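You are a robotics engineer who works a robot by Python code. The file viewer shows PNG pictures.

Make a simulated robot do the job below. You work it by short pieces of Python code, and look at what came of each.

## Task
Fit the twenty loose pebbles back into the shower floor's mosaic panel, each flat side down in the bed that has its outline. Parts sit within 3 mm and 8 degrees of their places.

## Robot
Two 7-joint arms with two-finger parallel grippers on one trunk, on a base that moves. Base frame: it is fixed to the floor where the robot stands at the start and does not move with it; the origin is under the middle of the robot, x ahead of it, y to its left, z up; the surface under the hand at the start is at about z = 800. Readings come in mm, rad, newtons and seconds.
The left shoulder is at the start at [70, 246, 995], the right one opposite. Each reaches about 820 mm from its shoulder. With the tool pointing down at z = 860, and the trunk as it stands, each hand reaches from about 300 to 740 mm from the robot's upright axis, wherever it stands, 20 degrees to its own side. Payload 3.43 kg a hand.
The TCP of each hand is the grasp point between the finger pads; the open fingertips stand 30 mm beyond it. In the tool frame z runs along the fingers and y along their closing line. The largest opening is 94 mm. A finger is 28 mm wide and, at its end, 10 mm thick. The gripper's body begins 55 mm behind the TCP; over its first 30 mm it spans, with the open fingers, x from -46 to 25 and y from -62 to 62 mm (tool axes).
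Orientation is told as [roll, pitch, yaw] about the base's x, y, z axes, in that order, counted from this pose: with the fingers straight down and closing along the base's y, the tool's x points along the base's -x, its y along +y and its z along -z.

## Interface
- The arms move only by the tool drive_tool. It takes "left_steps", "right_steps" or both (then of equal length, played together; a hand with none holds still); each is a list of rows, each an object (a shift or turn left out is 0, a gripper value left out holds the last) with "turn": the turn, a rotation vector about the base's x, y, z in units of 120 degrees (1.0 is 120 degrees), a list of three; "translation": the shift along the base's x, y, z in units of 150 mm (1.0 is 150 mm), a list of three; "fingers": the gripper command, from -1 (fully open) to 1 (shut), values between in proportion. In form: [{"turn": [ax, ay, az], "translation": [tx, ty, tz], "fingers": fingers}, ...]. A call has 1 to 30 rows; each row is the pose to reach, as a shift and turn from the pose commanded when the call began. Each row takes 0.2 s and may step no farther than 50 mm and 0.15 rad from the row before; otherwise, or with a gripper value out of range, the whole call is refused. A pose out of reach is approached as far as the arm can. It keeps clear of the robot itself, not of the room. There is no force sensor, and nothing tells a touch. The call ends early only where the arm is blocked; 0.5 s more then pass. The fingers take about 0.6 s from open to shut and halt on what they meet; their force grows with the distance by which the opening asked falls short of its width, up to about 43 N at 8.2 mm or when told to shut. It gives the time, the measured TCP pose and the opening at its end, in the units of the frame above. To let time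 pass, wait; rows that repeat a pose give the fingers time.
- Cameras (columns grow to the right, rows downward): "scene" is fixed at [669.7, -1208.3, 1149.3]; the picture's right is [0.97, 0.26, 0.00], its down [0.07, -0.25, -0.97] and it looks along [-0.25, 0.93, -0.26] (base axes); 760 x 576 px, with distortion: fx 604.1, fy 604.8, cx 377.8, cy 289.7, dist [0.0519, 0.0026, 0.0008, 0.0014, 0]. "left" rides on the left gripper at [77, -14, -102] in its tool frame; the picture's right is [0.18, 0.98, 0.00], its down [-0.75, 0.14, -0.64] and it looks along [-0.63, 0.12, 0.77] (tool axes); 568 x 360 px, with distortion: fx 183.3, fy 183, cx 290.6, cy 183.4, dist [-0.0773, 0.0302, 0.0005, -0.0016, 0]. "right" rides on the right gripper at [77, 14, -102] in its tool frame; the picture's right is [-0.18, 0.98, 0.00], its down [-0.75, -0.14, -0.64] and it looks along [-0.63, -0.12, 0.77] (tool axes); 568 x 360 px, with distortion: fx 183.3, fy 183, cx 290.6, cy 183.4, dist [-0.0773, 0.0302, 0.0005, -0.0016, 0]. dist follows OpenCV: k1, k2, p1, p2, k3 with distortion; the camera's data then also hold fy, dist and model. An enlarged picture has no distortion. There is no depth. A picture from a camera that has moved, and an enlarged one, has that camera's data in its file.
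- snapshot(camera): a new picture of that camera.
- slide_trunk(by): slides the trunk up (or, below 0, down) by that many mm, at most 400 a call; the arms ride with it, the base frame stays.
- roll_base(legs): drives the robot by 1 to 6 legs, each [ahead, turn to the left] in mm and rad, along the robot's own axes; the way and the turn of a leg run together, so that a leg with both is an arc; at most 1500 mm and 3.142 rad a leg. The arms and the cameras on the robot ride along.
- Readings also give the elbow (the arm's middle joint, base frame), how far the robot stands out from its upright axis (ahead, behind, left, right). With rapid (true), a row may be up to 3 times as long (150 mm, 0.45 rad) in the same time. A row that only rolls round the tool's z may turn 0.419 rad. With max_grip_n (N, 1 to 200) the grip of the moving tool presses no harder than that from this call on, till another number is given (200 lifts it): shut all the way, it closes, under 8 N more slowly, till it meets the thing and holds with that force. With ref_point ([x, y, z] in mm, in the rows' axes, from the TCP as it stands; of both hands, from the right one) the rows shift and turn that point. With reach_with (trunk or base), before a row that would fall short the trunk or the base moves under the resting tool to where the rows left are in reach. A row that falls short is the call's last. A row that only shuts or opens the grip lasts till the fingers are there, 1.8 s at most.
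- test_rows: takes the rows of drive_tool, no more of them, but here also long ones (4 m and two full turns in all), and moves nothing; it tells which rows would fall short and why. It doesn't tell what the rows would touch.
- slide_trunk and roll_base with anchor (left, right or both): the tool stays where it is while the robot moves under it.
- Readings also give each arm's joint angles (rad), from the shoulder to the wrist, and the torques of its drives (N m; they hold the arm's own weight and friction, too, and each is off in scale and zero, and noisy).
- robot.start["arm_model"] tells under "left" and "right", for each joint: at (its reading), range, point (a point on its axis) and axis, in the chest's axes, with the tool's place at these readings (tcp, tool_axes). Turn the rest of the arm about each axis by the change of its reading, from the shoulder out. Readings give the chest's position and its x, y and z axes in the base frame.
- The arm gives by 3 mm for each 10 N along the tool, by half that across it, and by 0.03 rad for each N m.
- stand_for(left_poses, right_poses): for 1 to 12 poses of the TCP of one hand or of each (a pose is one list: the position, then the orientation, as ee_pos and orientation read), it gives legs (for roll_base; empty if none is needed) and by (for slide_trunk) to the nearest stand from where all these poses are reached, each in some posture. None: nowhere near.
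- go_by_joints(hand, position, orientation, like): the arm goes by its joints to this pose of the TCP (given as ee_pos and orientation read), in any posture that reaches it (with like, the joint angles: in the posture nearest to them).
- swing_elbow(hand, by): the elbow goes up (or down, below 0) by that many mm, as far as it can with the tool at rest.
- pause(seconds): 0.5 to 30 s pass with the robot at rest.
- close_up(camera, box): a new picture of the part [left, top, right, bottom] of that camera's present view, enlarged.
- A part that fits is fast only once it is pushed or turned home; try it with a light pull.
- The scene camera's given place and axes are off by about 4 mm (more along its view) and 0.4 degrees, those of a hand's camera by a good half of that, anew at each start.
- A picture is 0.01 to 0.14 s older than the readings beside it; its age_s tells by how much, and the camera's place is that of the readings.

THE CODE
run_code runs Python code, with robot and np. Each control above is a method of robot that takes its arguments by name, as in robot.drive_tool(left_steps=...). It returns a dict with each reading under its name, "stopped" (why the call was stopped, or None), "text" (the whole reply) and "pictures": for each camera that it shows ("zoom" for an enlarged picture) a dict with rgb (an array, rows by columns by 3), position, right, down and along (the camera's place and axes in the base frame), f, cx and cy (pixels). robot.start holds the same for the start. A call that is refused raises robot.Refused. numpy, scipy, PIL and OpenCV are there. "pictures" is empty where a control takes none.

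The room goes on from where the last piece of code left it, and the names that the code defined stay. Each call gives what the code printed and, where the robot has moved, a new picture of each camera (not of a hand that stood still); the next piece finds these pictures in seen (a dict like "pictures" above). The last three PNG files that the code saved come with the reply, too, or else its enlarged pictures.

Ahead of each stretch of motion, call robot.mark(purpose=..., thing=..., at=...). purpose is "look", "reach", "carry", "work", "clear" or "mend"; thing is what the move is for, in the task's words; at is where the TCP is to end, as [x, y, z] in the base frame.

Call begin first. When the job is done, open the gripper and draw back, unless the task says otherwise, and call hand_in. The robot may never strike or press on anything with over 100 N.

Request:
begin()

```text
The code runs in /workdir/runs/start0.
t: 0.0
left_ee_pos: [529.8, 192.7, 1026.1]
left_orientation: [0.0, 0.0, 0.0]
left_gripper_width: 93.9
left_joint angles: [2.777, 0.014, 0.164, 1.422, 0.414, -1.628, 0.651]
left_joint torques: [14.61, 0.45, 2.22, -8.83, 0.03, -0.31, 0.05]
left_elbow: [201.9, 244.4, 1253.4]
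right_ee_pos: [384.2, -179.2, 1022.3]
right_orientation: [-0.001, -0.002, 0.003]
right_gripper_width: 93.9
right_joint angles: [2.96, 0.646, 0.675, 2.007, -0.084, -1.738, 1.326]
right_joint torques: [8.11, -3.04, 5.38, -5.97, 0.01, 0.0, 0.08]
right_elbow: [137.6, -402.3, 1229.8]
trunk travel left (down, up): [-575.0, 265.0]
robot x, y, heading: [-3.1, 0.8, -0.001]
stands out: [589.0, 272.0, 309.0, 483.0]
chest position: [0.1, -0.3, 994.9]
chest axes: [[1.0, 0.0, -0.0001], [0.0, 1.0, 0.0], [0.0001, 0.0, 1.0]]
at 0 s; pictures: scene, right, left
```

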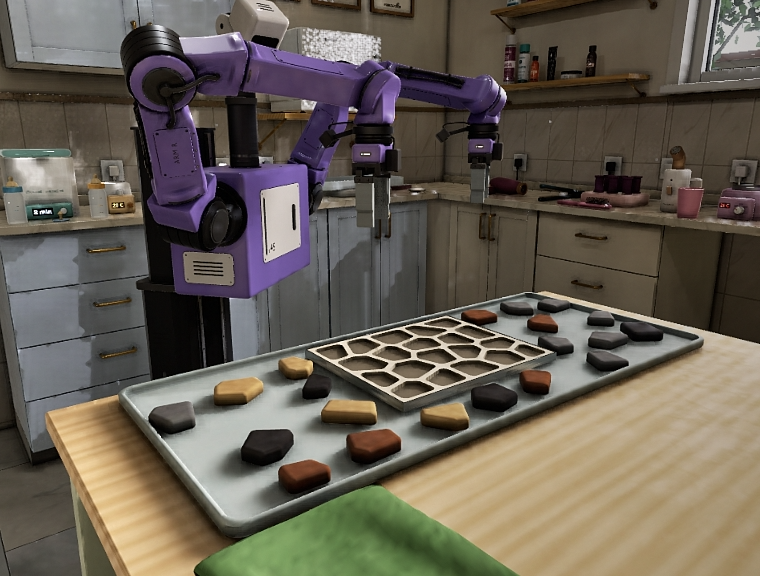

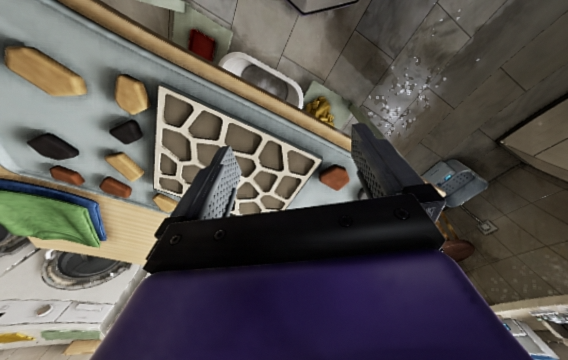

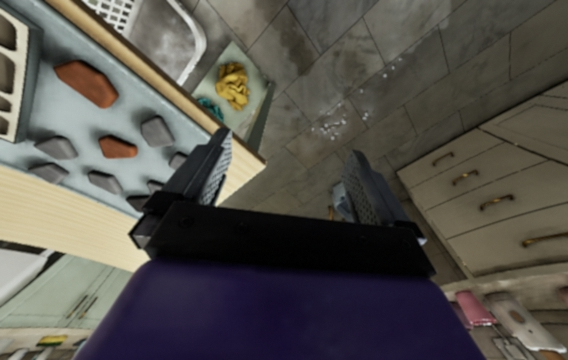

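```python
print(robot.start.keys())
for k,v in robot.start.items():
    if k not in('pictures',): print(k, v)
for c,p in robot.start['pictures'].items():
    print(c,{k:(v if k!='rgb' else v.shape) for k,v in p.items()})
print([a for a in dir(robot) if not a.startswith('_')])
import os; print(os.listdir('.'))
r=robot.close_up(camera='scene',box=[290,290,570,430])
print({k:(v if k!='rgb' else v.shape) for k,v in r['pictures']['zoom'].items()})
```

```text
dict_keys(['stopped', 'text', 't', 'left_ee_pos', 'left_orientation', 'left_gripper_width', 'left_joint angles', 'left_joint torques', 'left_elbow', 'right_ee_pos', 'right_orientation', 'right_gripper_width', 'right_joint angles', 'right_joint torques', 'right_elbow', 'trunk travel left (down, up)', 'robot x, y, heading', 'stands out', 'chest position', 'chest axes', 'pictures', 'arm_model'])
stopped None
text t: 0.0
left_ee_pos: [529.8, 192.7, 1026.1]
left_orientation: [0.0, 0.0, 0.0]
left_gripper_width: 93.9
left_joint angles: [2.777, 0.014, 0.164, 1.422, 0.414, -1.628, 0.651]
left_joint torques: [14.61, 0.45, 2.22, -8.83, 0.03, -0.31, 0.05]
left_elbow: [201.9, 244.4, 1253.4]
right_ee_pos: [384.2, -179.2, 1022.3]
right_orientation: [-0.001, -0.002, 0.003]
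right_gripper_width: 93.9
right_joint angles: [2.96, 0.646, 0.675, 2.007, -0.084, -1.738, 1.326]
right_joint torques: [8.11, -3.04, 5.38, -5.97, 0.01, 0.0, 0.08]
right_elbow: [137.6, -402.3, 1229.8]
trunk travel left (down, up): [-575.0, 265.0]
robot x, y, heading: [-3.1, 0.8, -0.001]
stands out: [589.0, 272.0, 309.0, 483.0]
chest position: [0.1, -0.3, 994.9]
chest axes: [[1.0, 0.0, -0.0001], [0.0, 1.0, 0.0], [0.0001, 0.0, 1.0]]
t 0.0
left_ee_pos [529.8, 192.7, 1026.1]
left_orientation [0.0, 0.0, 0.0]
left_gripper_width 93.9
left_joint angles [2.777, 0.014, 0.164, 1.422, 0.414, -1.628, 0.651]
left_joint torques [14.61, 0.45, 2.22, -8.83, 0.03, -0.31, 0.05]
left_elbow [201.9, 244.4, 1253.4]
right_ee_pos [384.2, -179.2, 1022.3]
right_orientation [-0.001, -0.002, 0.003]
right_gripper_width 93.9
right_joint angles [2.96, 0.646, 0.675, 2.007, -0.084, -1.738, 1.326]
right_joint torques [8.11, -3.04, 5.38, -5.97, 0.01, 0.0, 0.08]
right_elbow [137.6, -402.3, 1229.8]
trunk travel left (down, up) [-575.0, 265.0]
robot x, y, heading [-3.1, 0.8, -0.001]
stands out [589.0, 272.0, 309.0, 483.0]
chest position [0.1, -0.3, 994.9]
chest axes [[1.0, 0.0, -0.0001], [0.0, 1.0, 0.0], [0.0001, 0.0, 1.0]]
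arm_model {'left': {'at': [2.77752, 0.01431, 0.16476, 1.42192, 0.41364, -1.62822, 0.65153], 'range': [[-1.15192, 2.96706], [-0.40143, 2.56563], [-2.56563, 2.56563], [0.03491, 2.51327], [-2.86234, 2.86234], [-2.86234, 2.86234], [-3.00197, 3.00197]], 'point': [[69.9, 177.1, 0.1], [69.9, 246.3, 0.1], [100.8, 247.6, 81.2], [200.3, 245.6, 260.3], [310.0, 229.6, 267.1], [529.5, 193.3, 220.1], [529.6, 193.3, 165.1]], 'axis': [[0.0, -1.0, 0.0], [-0.9345, 0.0, 0.3559], [-0.3559, -0.0144, -0.9344], [0.1482, 0.9864, -0.0716], [-0.9653, 0.16, 0.2065], [-0.5254, -0.6886, 0.4997], [-0.0006, -0.0002, 1.0]], 'slides': [False, False, False, False, False, False, False], 'tcp': [529.6, 193.3, 30.1], 'tool_axes': [[-1.0, 0.0, -0.0006], [0.0, 1.0, 0.0002], [0.0006, 0.0002, -1.0]]}, 'right': {'at': [2.96008, 0.6456, 0.67632, 2.0073, -0.08343, -1.73905, 1.32697], 'range': [[-1.15192, 2.96706], [-0.40143, 2.56563], [-2.56563, 2.56563], [0.03491, 2.51327], [-2.86234, 2.86234], [-2.86234, 2.86234], [-3.00197, 3.00197]], 'point': [[69.9, -177.0, 0.1], [69.9, -246.2, 0.1], [82.4, -298.5, 68.3], [136.4, -405.6, 234.4], [225.2, -339.8, 245.1], [383.5, -178.9, 216.9], [383.5, -178.9, 161.9]], 'axis': [[0.0, -1.0, 0.0], [0.9836, 0.0, -0.1804], [0.1441, -0.6016, 0.7857], [-0.5309, 0.623, 0.5744], [0.6958, 0.7074, -0.1241], [0.8411, -0.2079, -0.4994], [0.0009, -0.0002, -1.0]], 'slides': [False, False, False, False, False, False, False], 'tcp': [383.6, -178.9, 26.9], 'tool_axes': [[-1.0, -0.0016, -0.0009], [-0.0016, 1.0, -0.0002], [0.0009, -0.0002, -1.0]]}}
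scene {'position': array([  669.7, -1208.3,  1149.3]), 'right': array([0.9657, 0.2596, 0.    ]), 'down': array([ 0.0666, -0.2477, -0.9665]), 'along': array([-0.2509,  0.9334, -0.2565]), 'f': 604.1, 'cx': 377.8, 'cy': 289.7, 'fy': 604.8, 'dist': array([0.0519, 0.0026, 0.0008, 0.0014, 0.    ]), 'model': 'radial', 'age_s': 0.076, 'rgb': (576, 760, 3)}
right {'position': array([ 307.5, -164.3, 1123.1]), 'right': array([ 1.831e-01,  9.831e-01, -5.000e-04]), 'down': array([ 0.7535, -0.1401,  0.6424]), 'along': array([ 0.6314, -0.118 , -0.7664]), 'f': 183.3, 'cx': 290.6, 'cy': 183.4, 'fy': 183.0, 'dist': array([-0.0773,  0.0302,  0.0005, -0.0016,  0.    ]), 'model': 'radial', 'age_s': 0.09, 'rgb': (360, 568, 3)}
left {'position': array([ 452.5,  179. , 1126.4]), 'right': array([-0.1842,  0.9829,  0.0022]), 'down': array([0.7535, 0.1398, 0.6423]), 'along': array([ 0.631 ,  0.1199, -0.7664]), 'f': 183.3, 'cx': 290.6, 'cy': 183.4, 'fy': 183.0, 'dist': array([-0.0773,  0.0302,  0.0005, -0.0016,  0.    ]), 'model': 'radial', 'age_s': 0.086, 'rgb': (360, 568, 3)}
['Refused', 'start']
['now.json', '.link', '.new', '.mark', '.shown', 'printed.txt', 'pics']
{'position': array([  669.7, -1208.3,  1149.3]), 'right': array([0.9657, 0.2596, 0.    ]), 'down': array([ 0.0666, -0.2477, -0.9665]), 'along': array([-0.2509,  0.9334, -0.2565]), 'f': 1647.2, 'cx': 239.3, 'cy': 96.7, 'age_s': 0.076, 'rgb': (575, 760, 3)}
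at 0 s; pictures: 002_zoom.png
```

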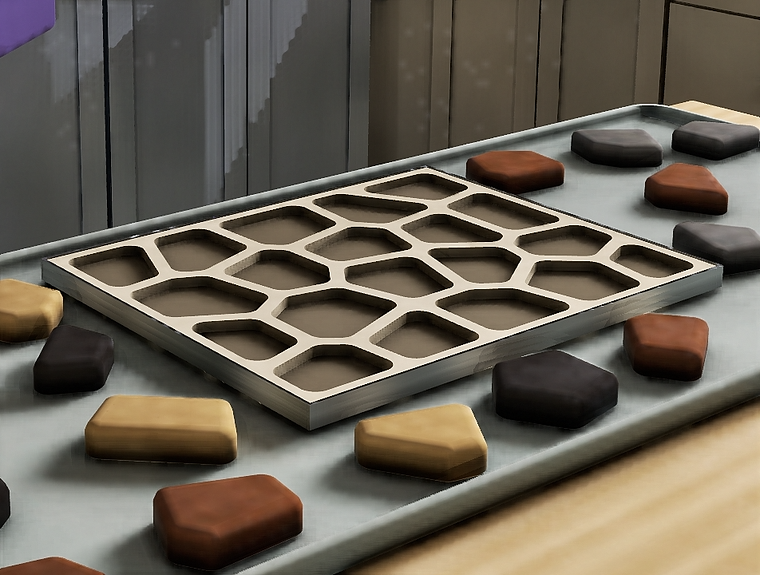

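```python
import cv2, pickle, time
from PIL import Image
def proj(p,P):
    P=np.asarray(P,float); d=P-p['position']
    x=d@p['right']; y=d@p['down']; z=d@p['along']
    x=x/z;y=y/z
    if 'dist' in p and p.get('dist') is not None:
        k1,k2,p1,p2,k3=p['dist']; r2=x*x+y*y
        rad=1+k1*r2+k2*r2*r2+k3*r2**3
        x,y=x*rad+2*p1*x*y+p2*(r2+2*x*x), y*rad+p1*(r2+2*y*y)+2*p2*x*y
    u=p['f']*x+p['cx']; v=p.get('fy',p['f'])*y+p['cy']
    u=np.where(z>1,u,-1e4)
    return np.stack([u,v],-1)
def ray(p,uv):
    uv=np.asarray(uv,float)
    x=(uv[...,0]-p['cx'])/p['f']; y=(uv[...,1]-p['cy'])/p.get('fy',p['f'])
    if 'dist' in p and p.get('dist') is not None:
        k1,k2,p1,p2,k3=p['dist']; x0,y0=x.copy(),y.copy()
        for i in range(30):
            r2=x*x+y*y; rad=1+k1*r2+k2*r2*r2+k3*r2**3
            x,y=(x0-2*p1*x*y-p2*(r2+2*x*x))/rad,(y0-p1*(r2+2*y*y)-2*p2*x*y)/rad
    return x[...,None]*p['right']+y[...,None]*p['down']+p['along']
def back(p,uv,z):
    d=ray(p,uv); t=(z-p['position'][2])/d[...,2]
    return p['position']+d*t[...,None]
def zoom(cam,box):
    return robot.close_up(camera=cam,box=[int(b) for b in box])['pictures']['zoom']
def save(name,im): Image.fromarray(np.clip(im,0,255).astype(np.uint8)).save(name)
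def rect(p,z,x0,x1,y0,y1,s):
    # image: right = +x , up = +y
    xs=x0+(np.arange(int((x1-x0)*s))+.5)/s; ys=y1-(np.arange(int((y1-y0)*s))+.5)/s
    X,Y=np.meshgrid(xs,ys); uv=proj(p,np.stack([X,Y,np.full_like(X,z)],-1)).astype(np.float32)
    h,w=p['rgb'].shape[:2]
    m=(uv[...,0]>=0)&(uv[...,0]<=w-1)&(uv[...,1]>=0)&(uv[...,1]<=h-1)
    return cv2.remap(p['rgb'],uv[...,0],uv[...,1],cv2.INTER_CUBIC),m
S=robot.start['pictures']['scene']
for n,uv in dict(a=(306,349),b=(449,316),c=(555,352),d=(404,402),tray1=(120,392),t2=(232,535),t3=(704,340),t4=(532,293)).items():
    print(n,back(S,uv,810).round())
im,m=rect(S,815,100,900,-700,500,0.9)
save('top.png',im)
z1=zoom('scene',[130,340,350,510]); z2=zoom('scene',[450,280,690,420])
save('z1.png',z1['rgb']);save('z2.png',z2['rgb'])
```

```text
a [ 323. -360.  810.]
b [ 517. -125.  810.]
c [ 705. -269.  810.]
d [ 516. -508.  810.]
tray1 [ 144. -574.  810.]
t2 [ 430. -801.  810.]
t3 [ 940. -145.  810.]
t4 [663.  86. 810.]
at 0 s; pictures: top.png, z1.png, z2.png
```

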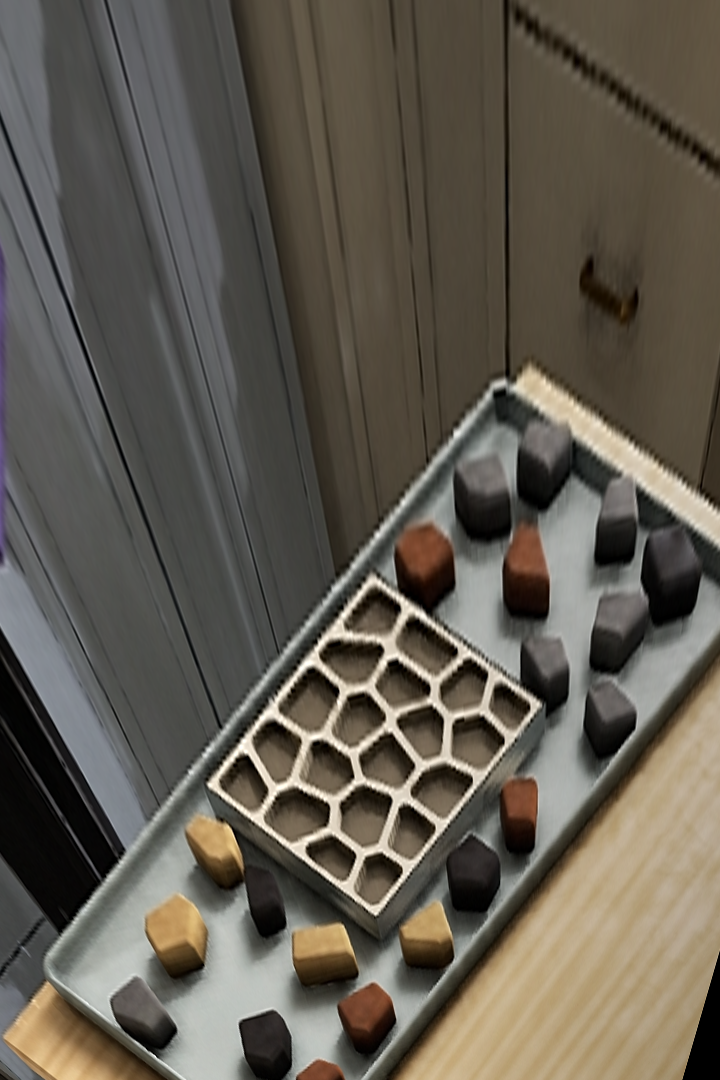

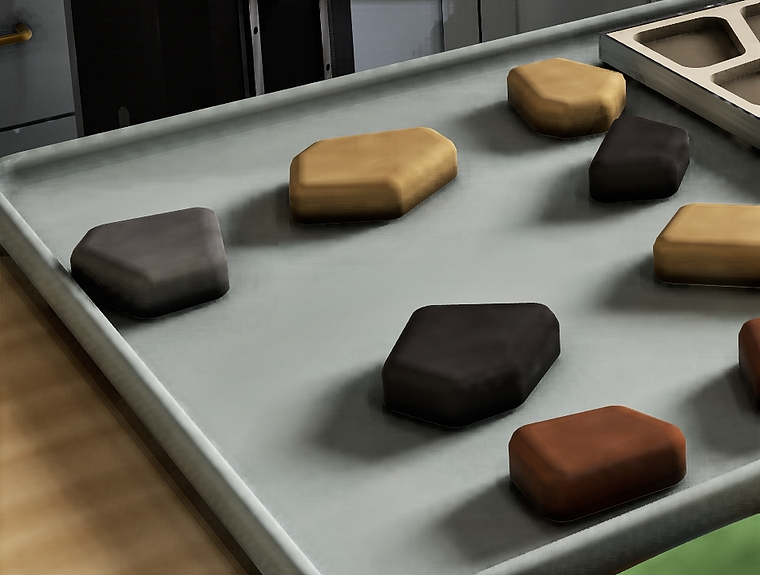

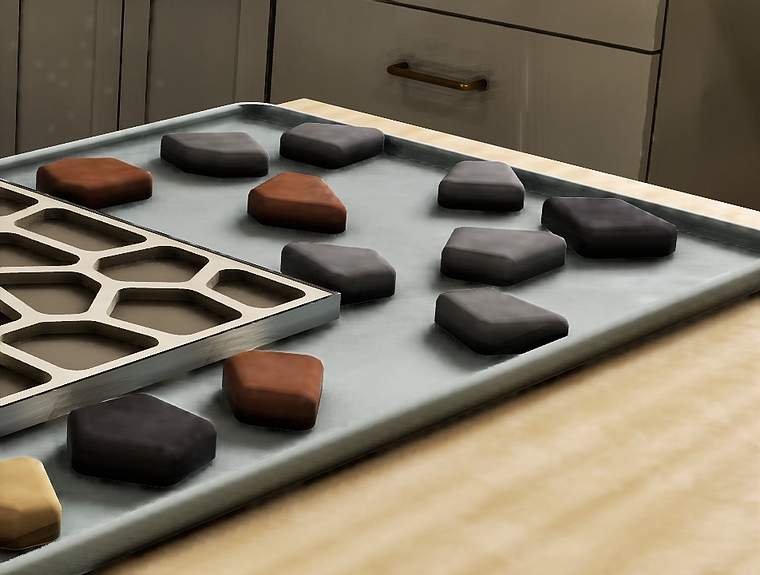

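```python
def hires(cam,box,sc=6,base=None):
    W,H=(760,576) if cam=='scene' else (568,360)
    tw,th=int(W/sc),int(H/sc)
    l,t,r,b=box
    nx=max(1,int(np.ceil((r-l-tw)/(tw*0.8)))+1); ny=max(1,int(np.ceil((b-t-th)/(th*0.8)))+1)
    tiles=[]
    for y in np.linspace(t,max(t,b-th),ny):
        for x in np.linspace(l,max(l,r-tw),nx):
            x=min(x,W-tw); yy=min(y,H-th)
            tiles.append(zoom(cam,[x,yy,x+tw,yy+th]))
    f=(604.1 if cam=='scene' else 183.3)*sc
    ex=[]
    for p in tiles:
        h,w=p['rgb'].shape[:2]
        ex.append([(0-p['cx'])/p['f'],(0-p['cy'])/p['f'],(w-1-p['cx'])/p['f'],(h-1-p['cy'])/p['f']])
    ex=np.array(ex); x0,y0=ex[:,0].min(),ex[:,1].min(); x1,y1=ex[:,2].max(),ex[:,3].max()
    Wd,Hd=int((x1-x0)*f)+1,int((y1-y0)*f)+1
    acc=np.zeros((Hd,Wd,3),np.float32); wt=np.zeros((Hd,Wd),np.float32)
    cx,cy=-x0*f,-y0*f
    for p in tiles:
        h,w=p['rgb'].shape[:2]; k=f/p['f']
        M=np.array([[k,0,cx-k*p['cx']],[0,k,cy-k*p['cy']]])
        wy=np.minimum(np.arange(h),np.arange(h)[::-1])+.01; wx=np.minimum(np.arange(w),np.arange(w)[::-1])+.01
        ww=(np.minimum(wy[:,None],60)*np.minimum(wx[None],60)).astype(np.float32)
        ww=cv2.warpAffine(ww,M,(Wd,Hd))
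        acc+=cv2.warpAffine(p['rgb'].astype(np.float32),M,(Wd,Hd),flags=cv2.INTER_CUBIC,borderMode=cv2.BORDER_REPLICATE)*ww[...,None]; wt+=ww
    out={k:tiles[0][k] for k in('position','right','down','along')}
    out.update(f=f,cx=cx,cy=cy,rgb=np.clip(acc/np.maximum(wt,1e-6)[...,None],0,255).astype(np.uint8),cam=cam,ntiles=len(tiles))
    return out
t0=time.time()
S0=hires('scene',[110,280,715,545]); print(S0['rgb'].shape,S0['ntiles'],time.time()-t0)
R0=hires('right',[0,20,370,240],sc=5); print(R0['rgb'].shape,R0['ntiles'],time.time()-t0)
L0=hires('left',[0,0,240,240],sc=5); print(L0['rgb'].shape,L0['ntiles'],time.time()-t0)
save('S0.png',S0['rgb']);save('R0.png',R0['rgb']);save('L0.png',L0['rgb'])
```

```text
(1575, 3598, 3) 24 41.32855987548828
(1159, 1931, 3) 16 54.53093647956848
(1261, 1248, 3) 12 63.822874546051025
at 0 s; pictures: R0.png, L0.png
```

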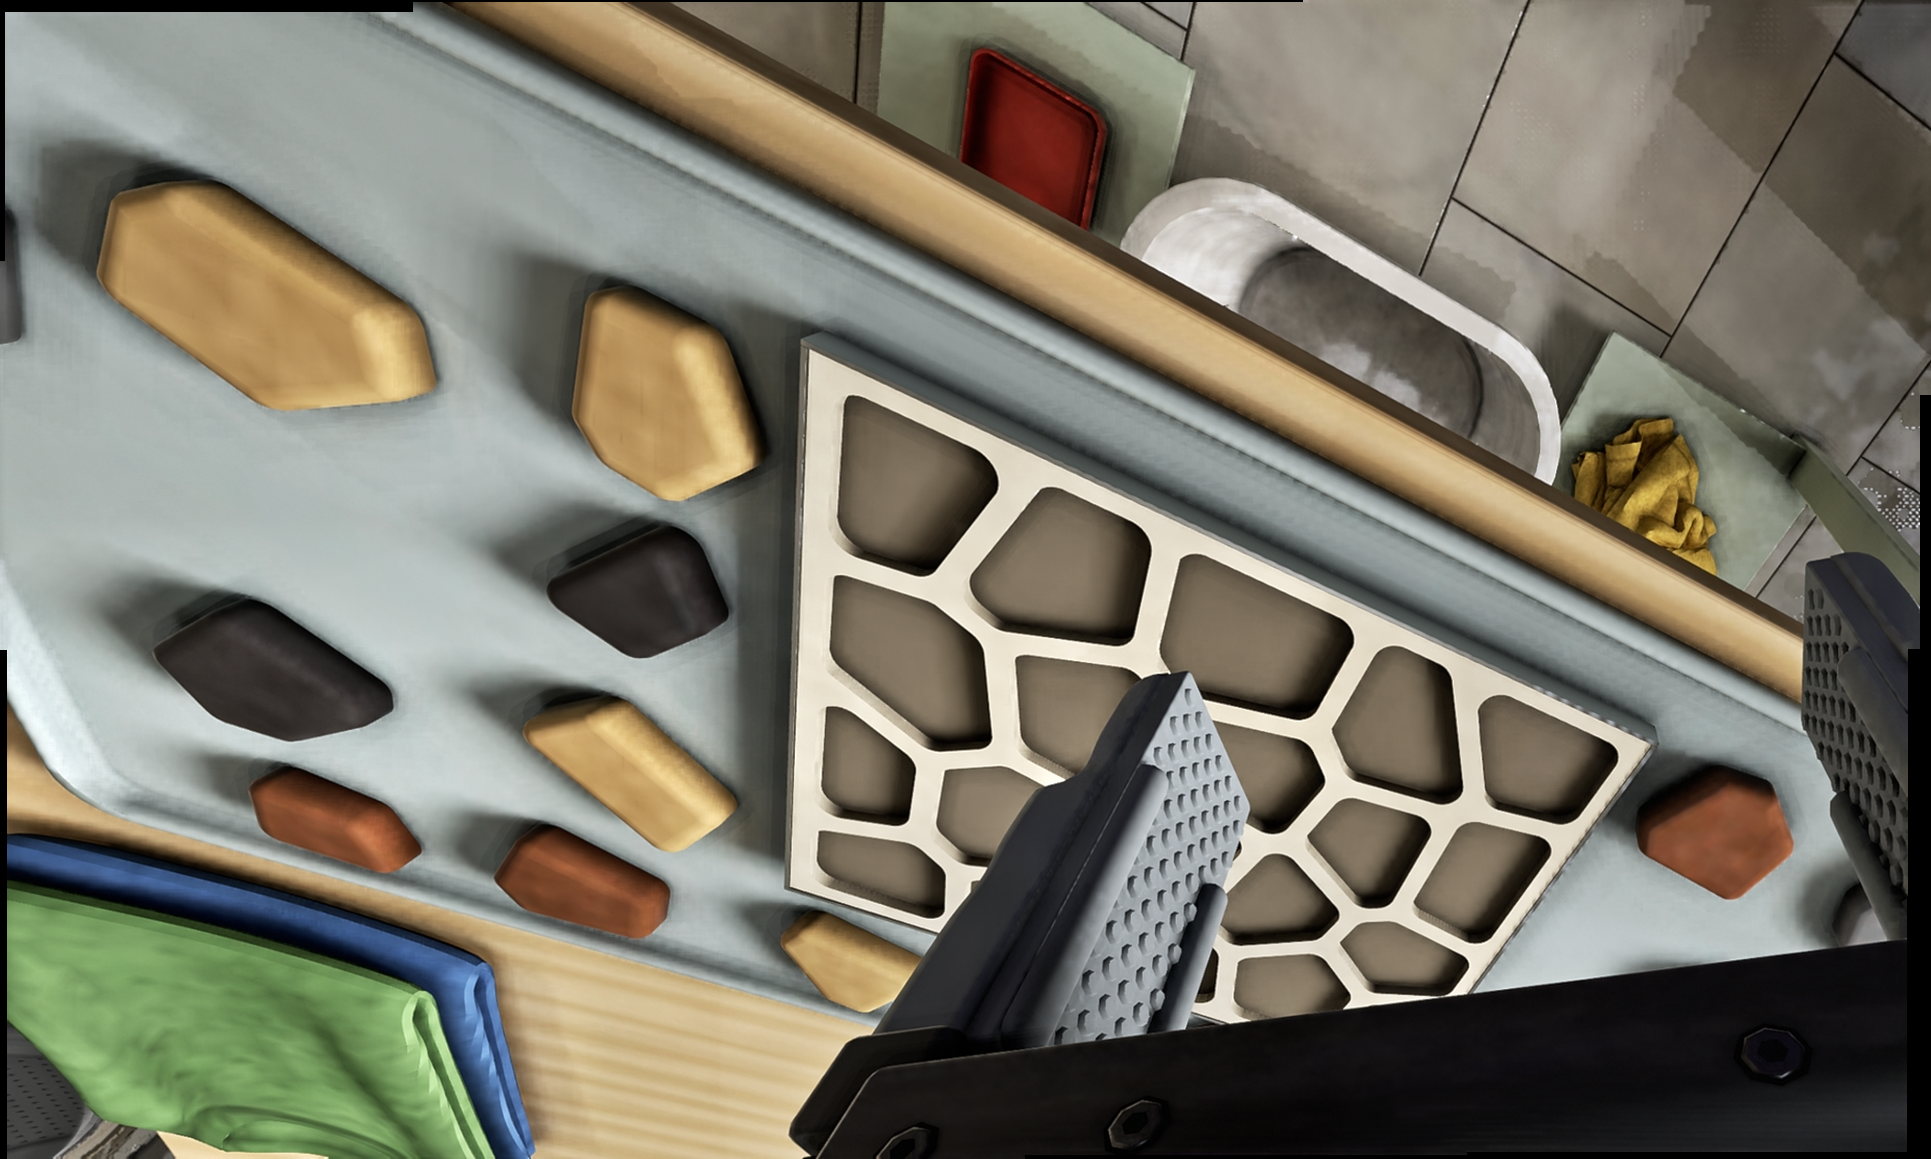

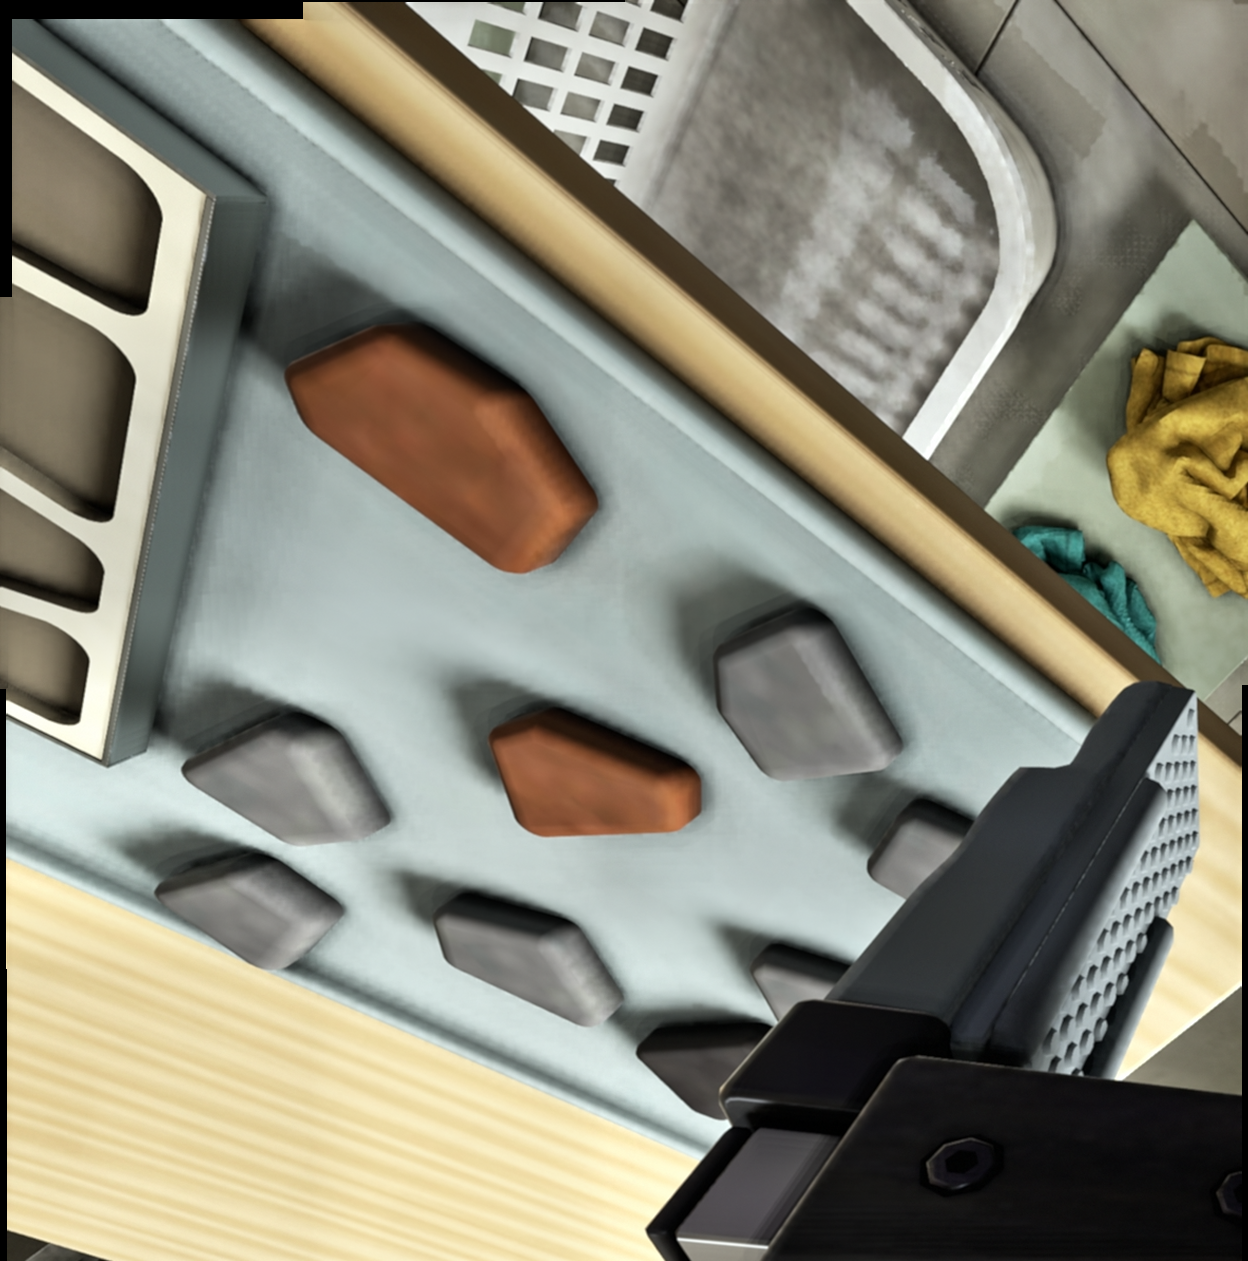

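```python
pickle.dump(dict(S0=S0,R0=R0,L0=L0),open('pics0.pkl','wb'))
save('a.png',S0['rgb'][400:,0:1900]); save('b.png',S0['rgb'][100:900,1050:2750]); save('c.png',S0['rgb'][0:900,2000:3598])
```

```text
at 0 s; pictures: a.png, b.png, c.png
```

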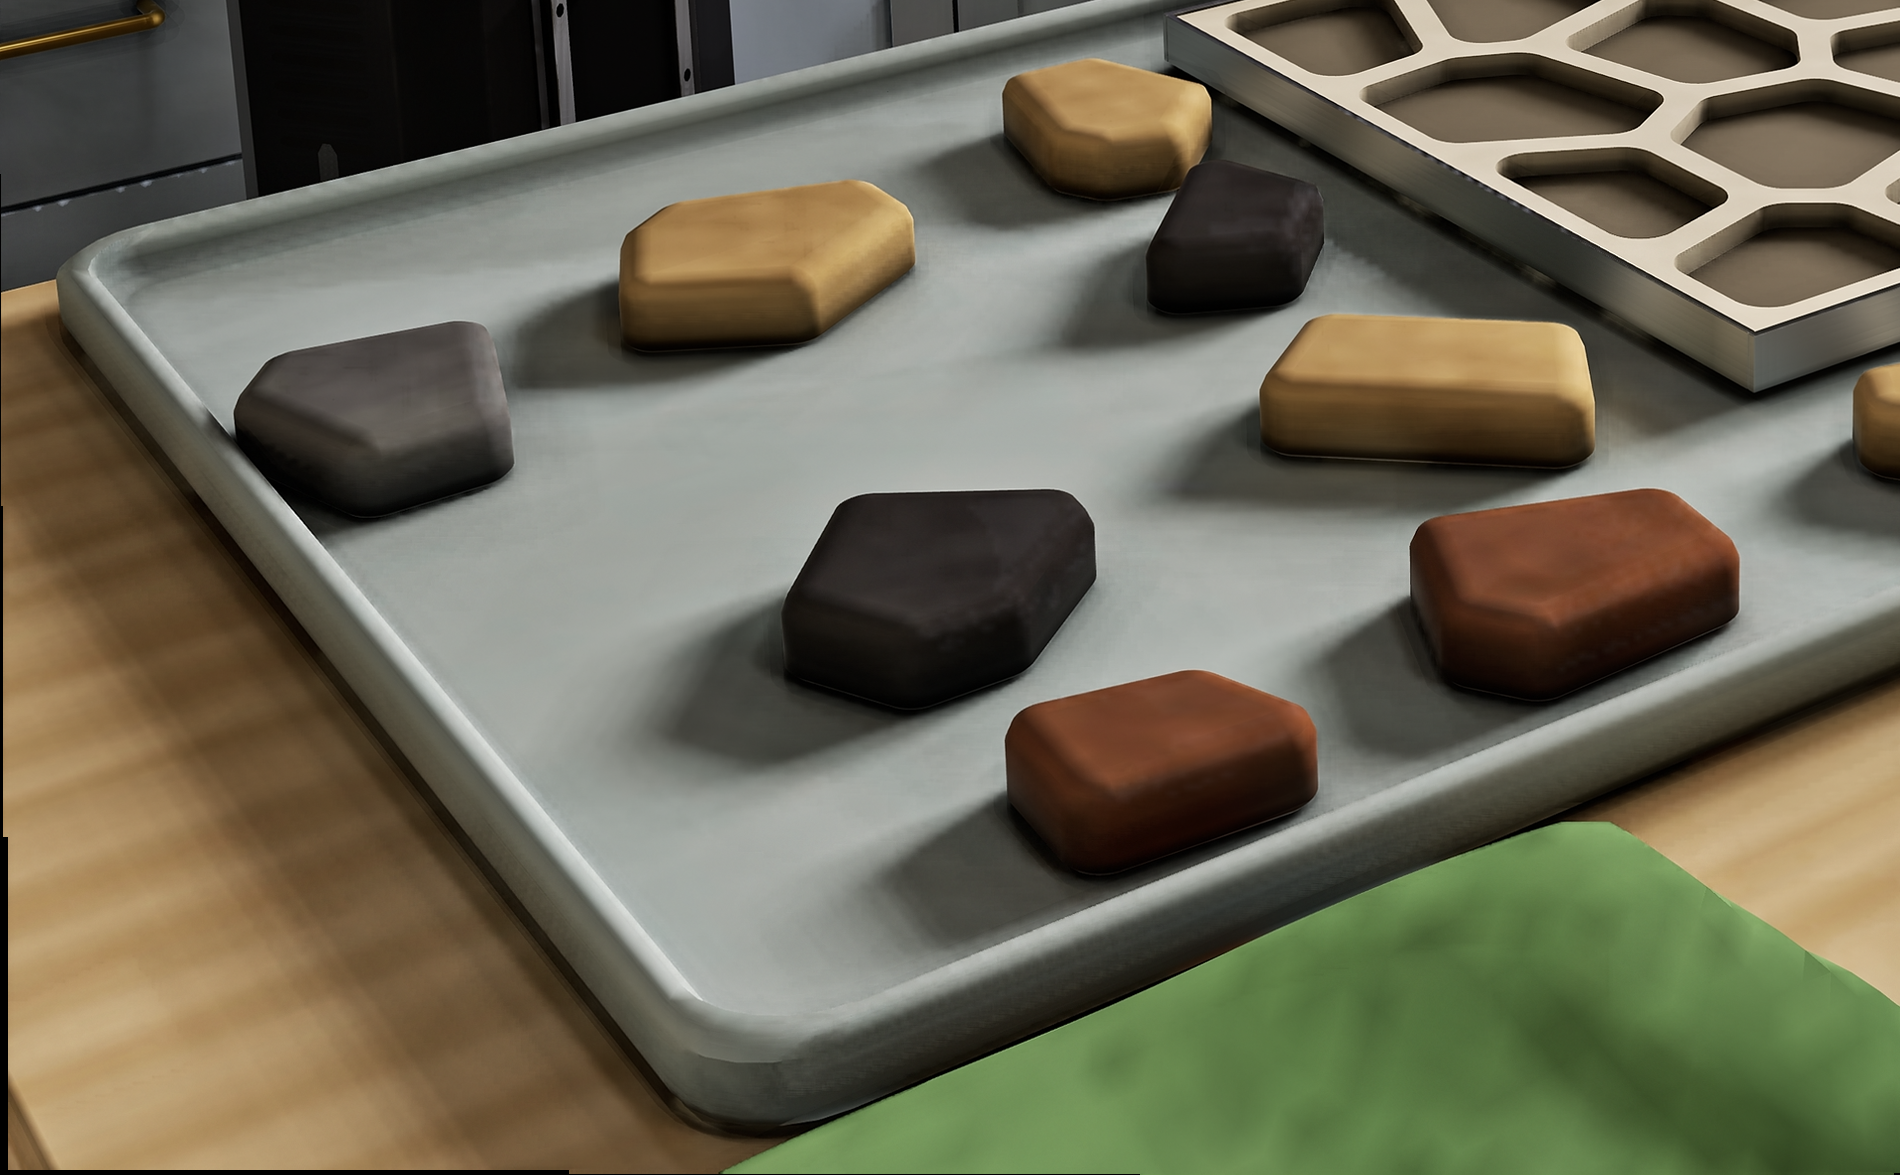

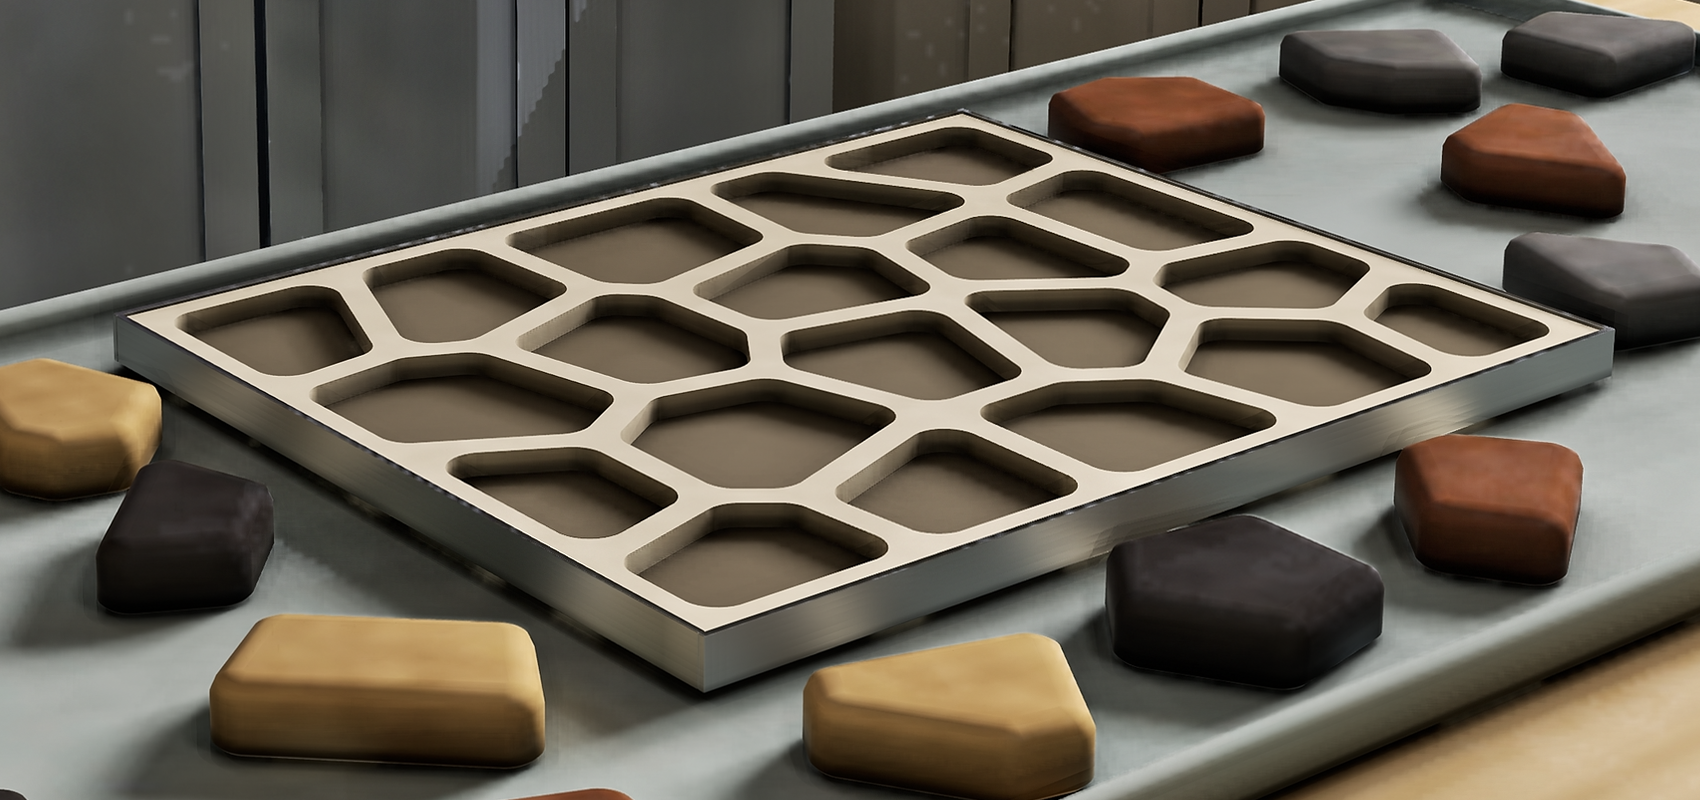

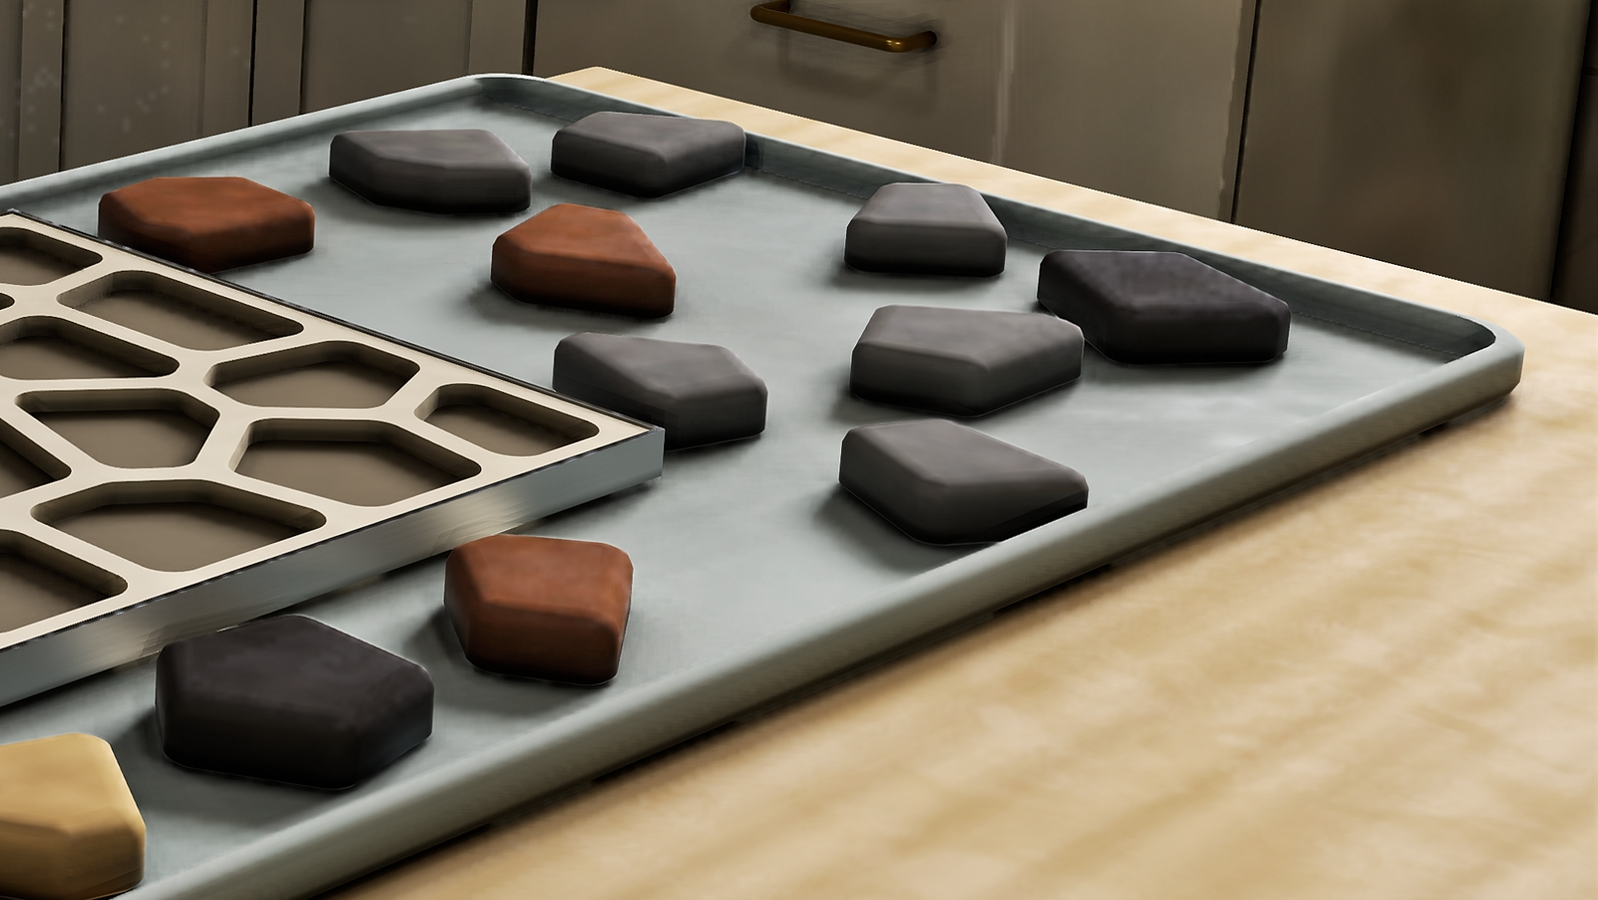

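```python
def tri(obs):
    A=np.zeros((3,3));b=np.zeros(3)
    for p,uv in obs:
        d=ray(p,np.array(uv,float)); d/=np.linalg.norm(d); M=np.eye(3)-np.outer(d,d); A+=M;b+=M@p['position']
    X=np.linalg.solve(A,b); res=[]
    for p,uv in obs:
        d=ray(p,np.array(uv,float)); d/=np.linalg.norm(d); v=X-p['position']; res.append(np.linalg.norm(v-(v@d)*d))
    return X,np.round(res,1)
o=np.array([1050,100])
cs=dict(a=[(S0,o+(128,316)),(R0,(808,349))],b=[(S0,o+(961,113)),(R0,(1650,744)),(L0,(207,196))],c=[(S0,o+(1599,328)),(L0,(103,759))],d=[(S0,o+(705,630)),(R0,(790,886))])
C={}
for k,v in cs.items():
    C[k],r=tri(v); print(k,C[k].round(1),r)
print([np.linalg.norm(C[a]-C[b]).round(1) for a,b in['ab','bc','cd','da']])
# panel side height at corner d
X=C['d']; 
for z in (812,810,808,805,800): print(z,proj(S0,[X[0],X[1],z])-o)
for nm,p in (('S',S0),('R',R0)):
    im,m=rect(p,819,300,720,-540,-110,2.5); save(f'r{nm}.png',im)
```

```text
a [ 329.2 -375.4  815.7] [2.2 2.2]
b [ 513.  -142.5  817.2] [2.1 2.7 2.9]
c [ 702.2 -293.7  818.7] [0.5 0.5]
d [ 517.8 -523.4  816.6] [1.6 1.6]
[np.float64(296.6), np.float64(242.2), np.float64(294.5), np.float64(239.7)]
812 [697.57249235 651.74811266]
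810 [697.47333154 660.4477193 ]
808 [697.37430371 669.1356577 ]
805 [697.22601077 682.14573867]
800 [696.97951708 703.77119721]
at 0 s; pictures: rS.png, rR.png
```

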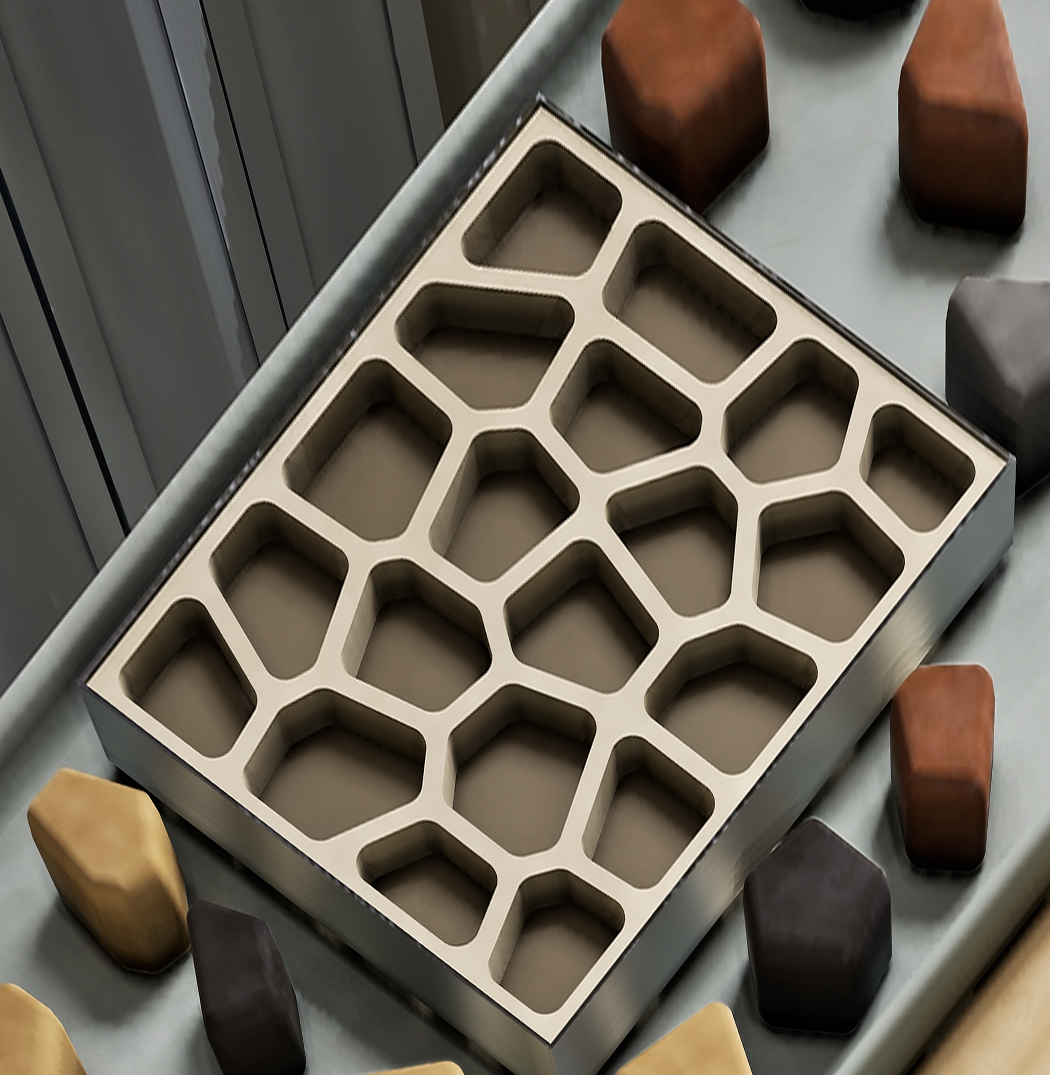

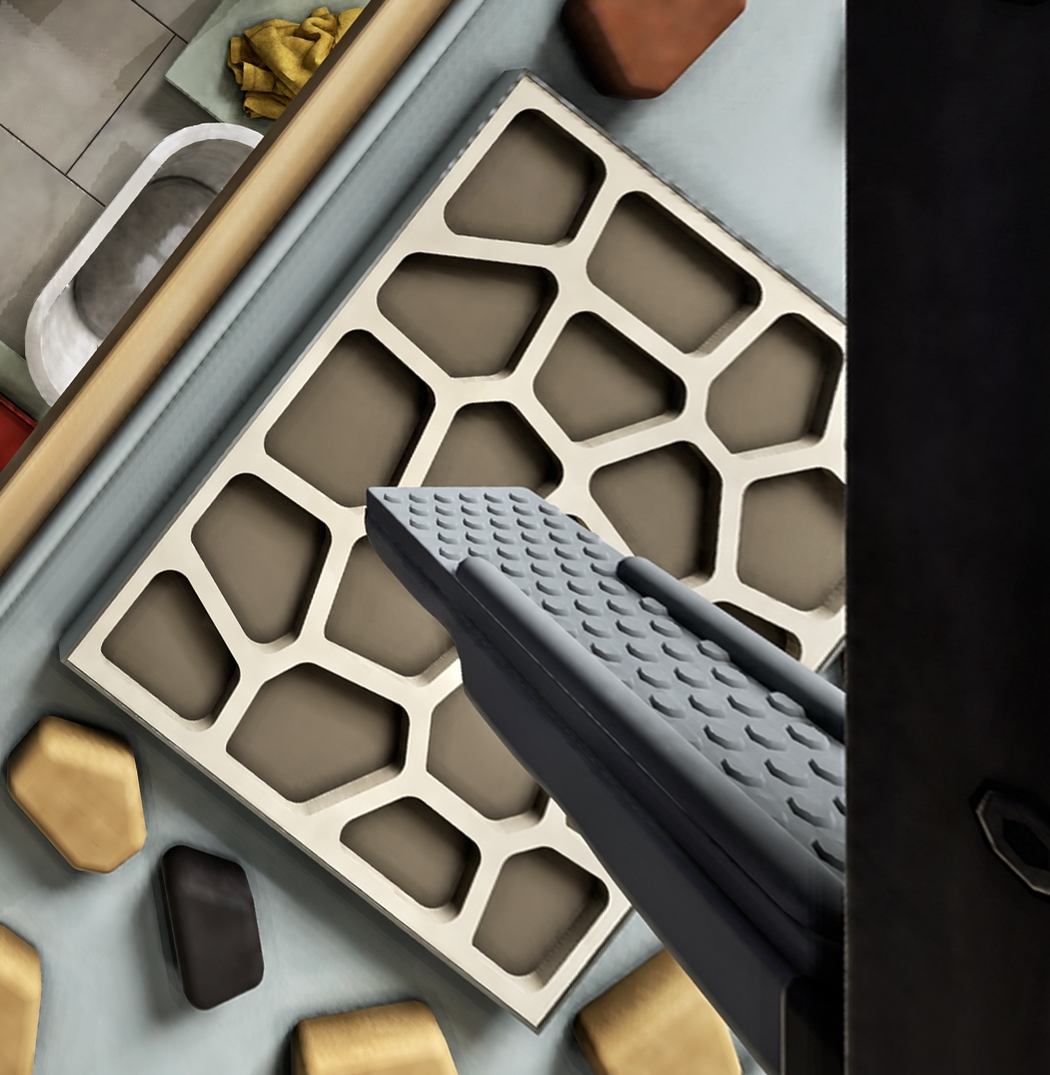

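```python
Rr=robot.start['pictures']['right']; Lr=robot.start['pictures']['left']
zr=zoom('right',[170,0,420,158]); zl=zoom('left',[90,0,340,158]); zs=zoom('scene',[0,230,330,576])
save('a.png',zr['rgb']);save('b.png',zl['rgb']);save('c.png',zs['rgb'])
tv=np.array([0.62,0.785,0]); nv=np.array([0.785,-0.62,0])
X,r=tri([(R0,(1612,333)),(L0,(1193,222))]); print('shelf corner',X,r,X@nv,X@tv)
X,r=tri([(R0,(1665,421)),(L0,(1240,340))]); print('cloth',X,r,X@nv,X@tv)
```

```text
shelf corner [515.80318063 -82.77741191  58.99898458] [3.1 3.1] 456.2274921757838 254.8177036383369
cloth [598.25358816 -36.73036538  84.85929947] [1.2 1.2] 492.40189324727515 342.08388783618204
at 0 s; pictures: a.png, b.png, c.png
```

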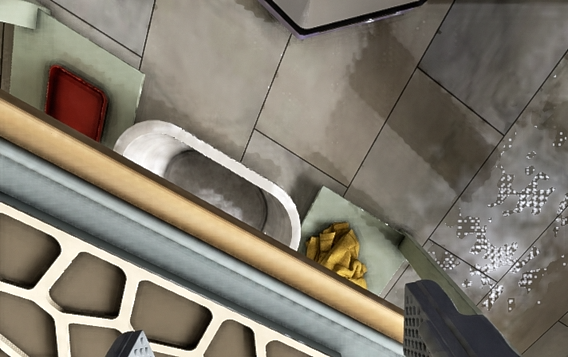

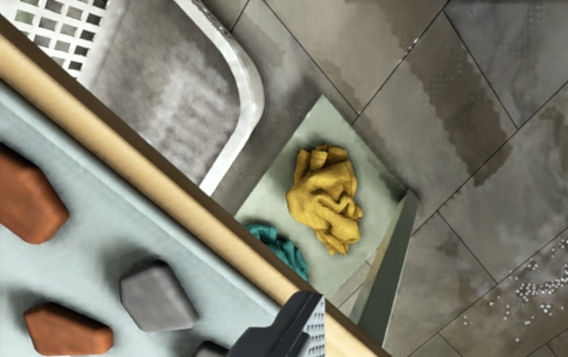

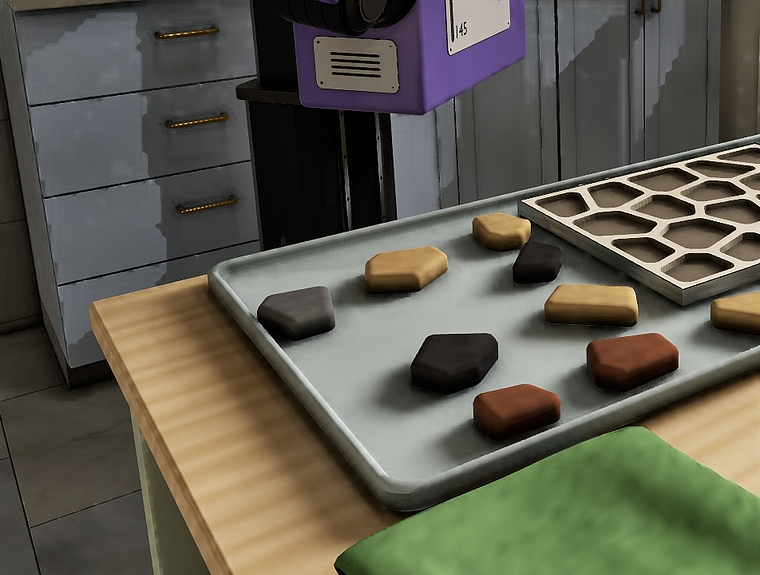

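```python
for z in (0,100,200,300,400):
    print(z,[back(zr,np.array(uv,float),z).round() for uv in [(262,0),(303,38),(425,3)]])
# basket rim straight near edge in both views
for z in (200,250,300,350,400,450):
    a=back(R0,np.array([(1280,200),(1500,325)],float),z); b=back(L0,np.array([(900,0),(960,62)],float),z); c=back(R0,np.array([(1560,440),(1555,480)],float),z); d=back(L0,np.array([(1030,300),(930,455)],float),z)
    print(z,(a@nv).round(),(b@nv).round(),(c@tv).round(),(d@tv).round())
for z in (790,800):
    a=back(R0,np.array([(560,0),(1800,640)],float),z); print('table edge',a@nv,a@tv)
    a=back(S0,np.array([(2597,67)],float),z); print(a@nv,a@tv)
# chest front
print(back(zs,np.array([427,113.]),880),back(zs,np.array([427,113.]),900))
for y in (-130,-150,-170):
    d=ray(zs,np.array([427,113.])); t=(y-zs['position'][1])/d[1]; print(zs['position']+t*d)
```

```text
0 [array([ 177., -162.,    0.]), array([246., -89.,   0.]), array([240., 157.,   0.])]
100 [array([ 188., -162.,  100.]), array([251., -96., 100.]), array([246., 129., 100.])]
200 [array([ 200., -163.,  200.]), array([ 257., -103.,  200.]), array([252., 100., 200.])]
300 [array([ 212., -163.,  300.]), array([ 262., -109.,  300.]), array([258.,  72., 300.])]
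400 [array([ 223., -163.,  400.]), array([ 268., -116.,  400.]), array([264.,  43., 400.])]
200 [484. 479.] [487. 484.] [233. 247.] [220. 222.]
250 [477. 472.] [474. 471.] [224. 237.] [231. 233.]
300 [469. 465.] [461. 458.] [214. 227.] [242. 244.]
350 [461. 457.] [448. 445.] [205. 217.] [253. 254.]
400 [454. 450.] [434. 432.] [196. 207.] [264. 265.]
450 [446. 443.] [421. 419.] [186. 197.] [274. 276.]
table edge [441.89333673 433.27881491] [-166.93283337  244.65849173]
[427.13609758] [573.50507039]
table edge [438.93206874 430.5761636 ] [-160.06980925  239.16512662]
[450.72987444] [542.70054575]
[ 216.54506665 -330.34432289  880.        ] [ 250.19935059 -395.54712104  900.        ]
[ 113.13777553 -130.          818.54732356]
[ 123.46073249 -150.          824.68202961]
[ 133.78368945 -170.          830.81673565]
at 0 s; pictures: none, as the robot has not moved
```

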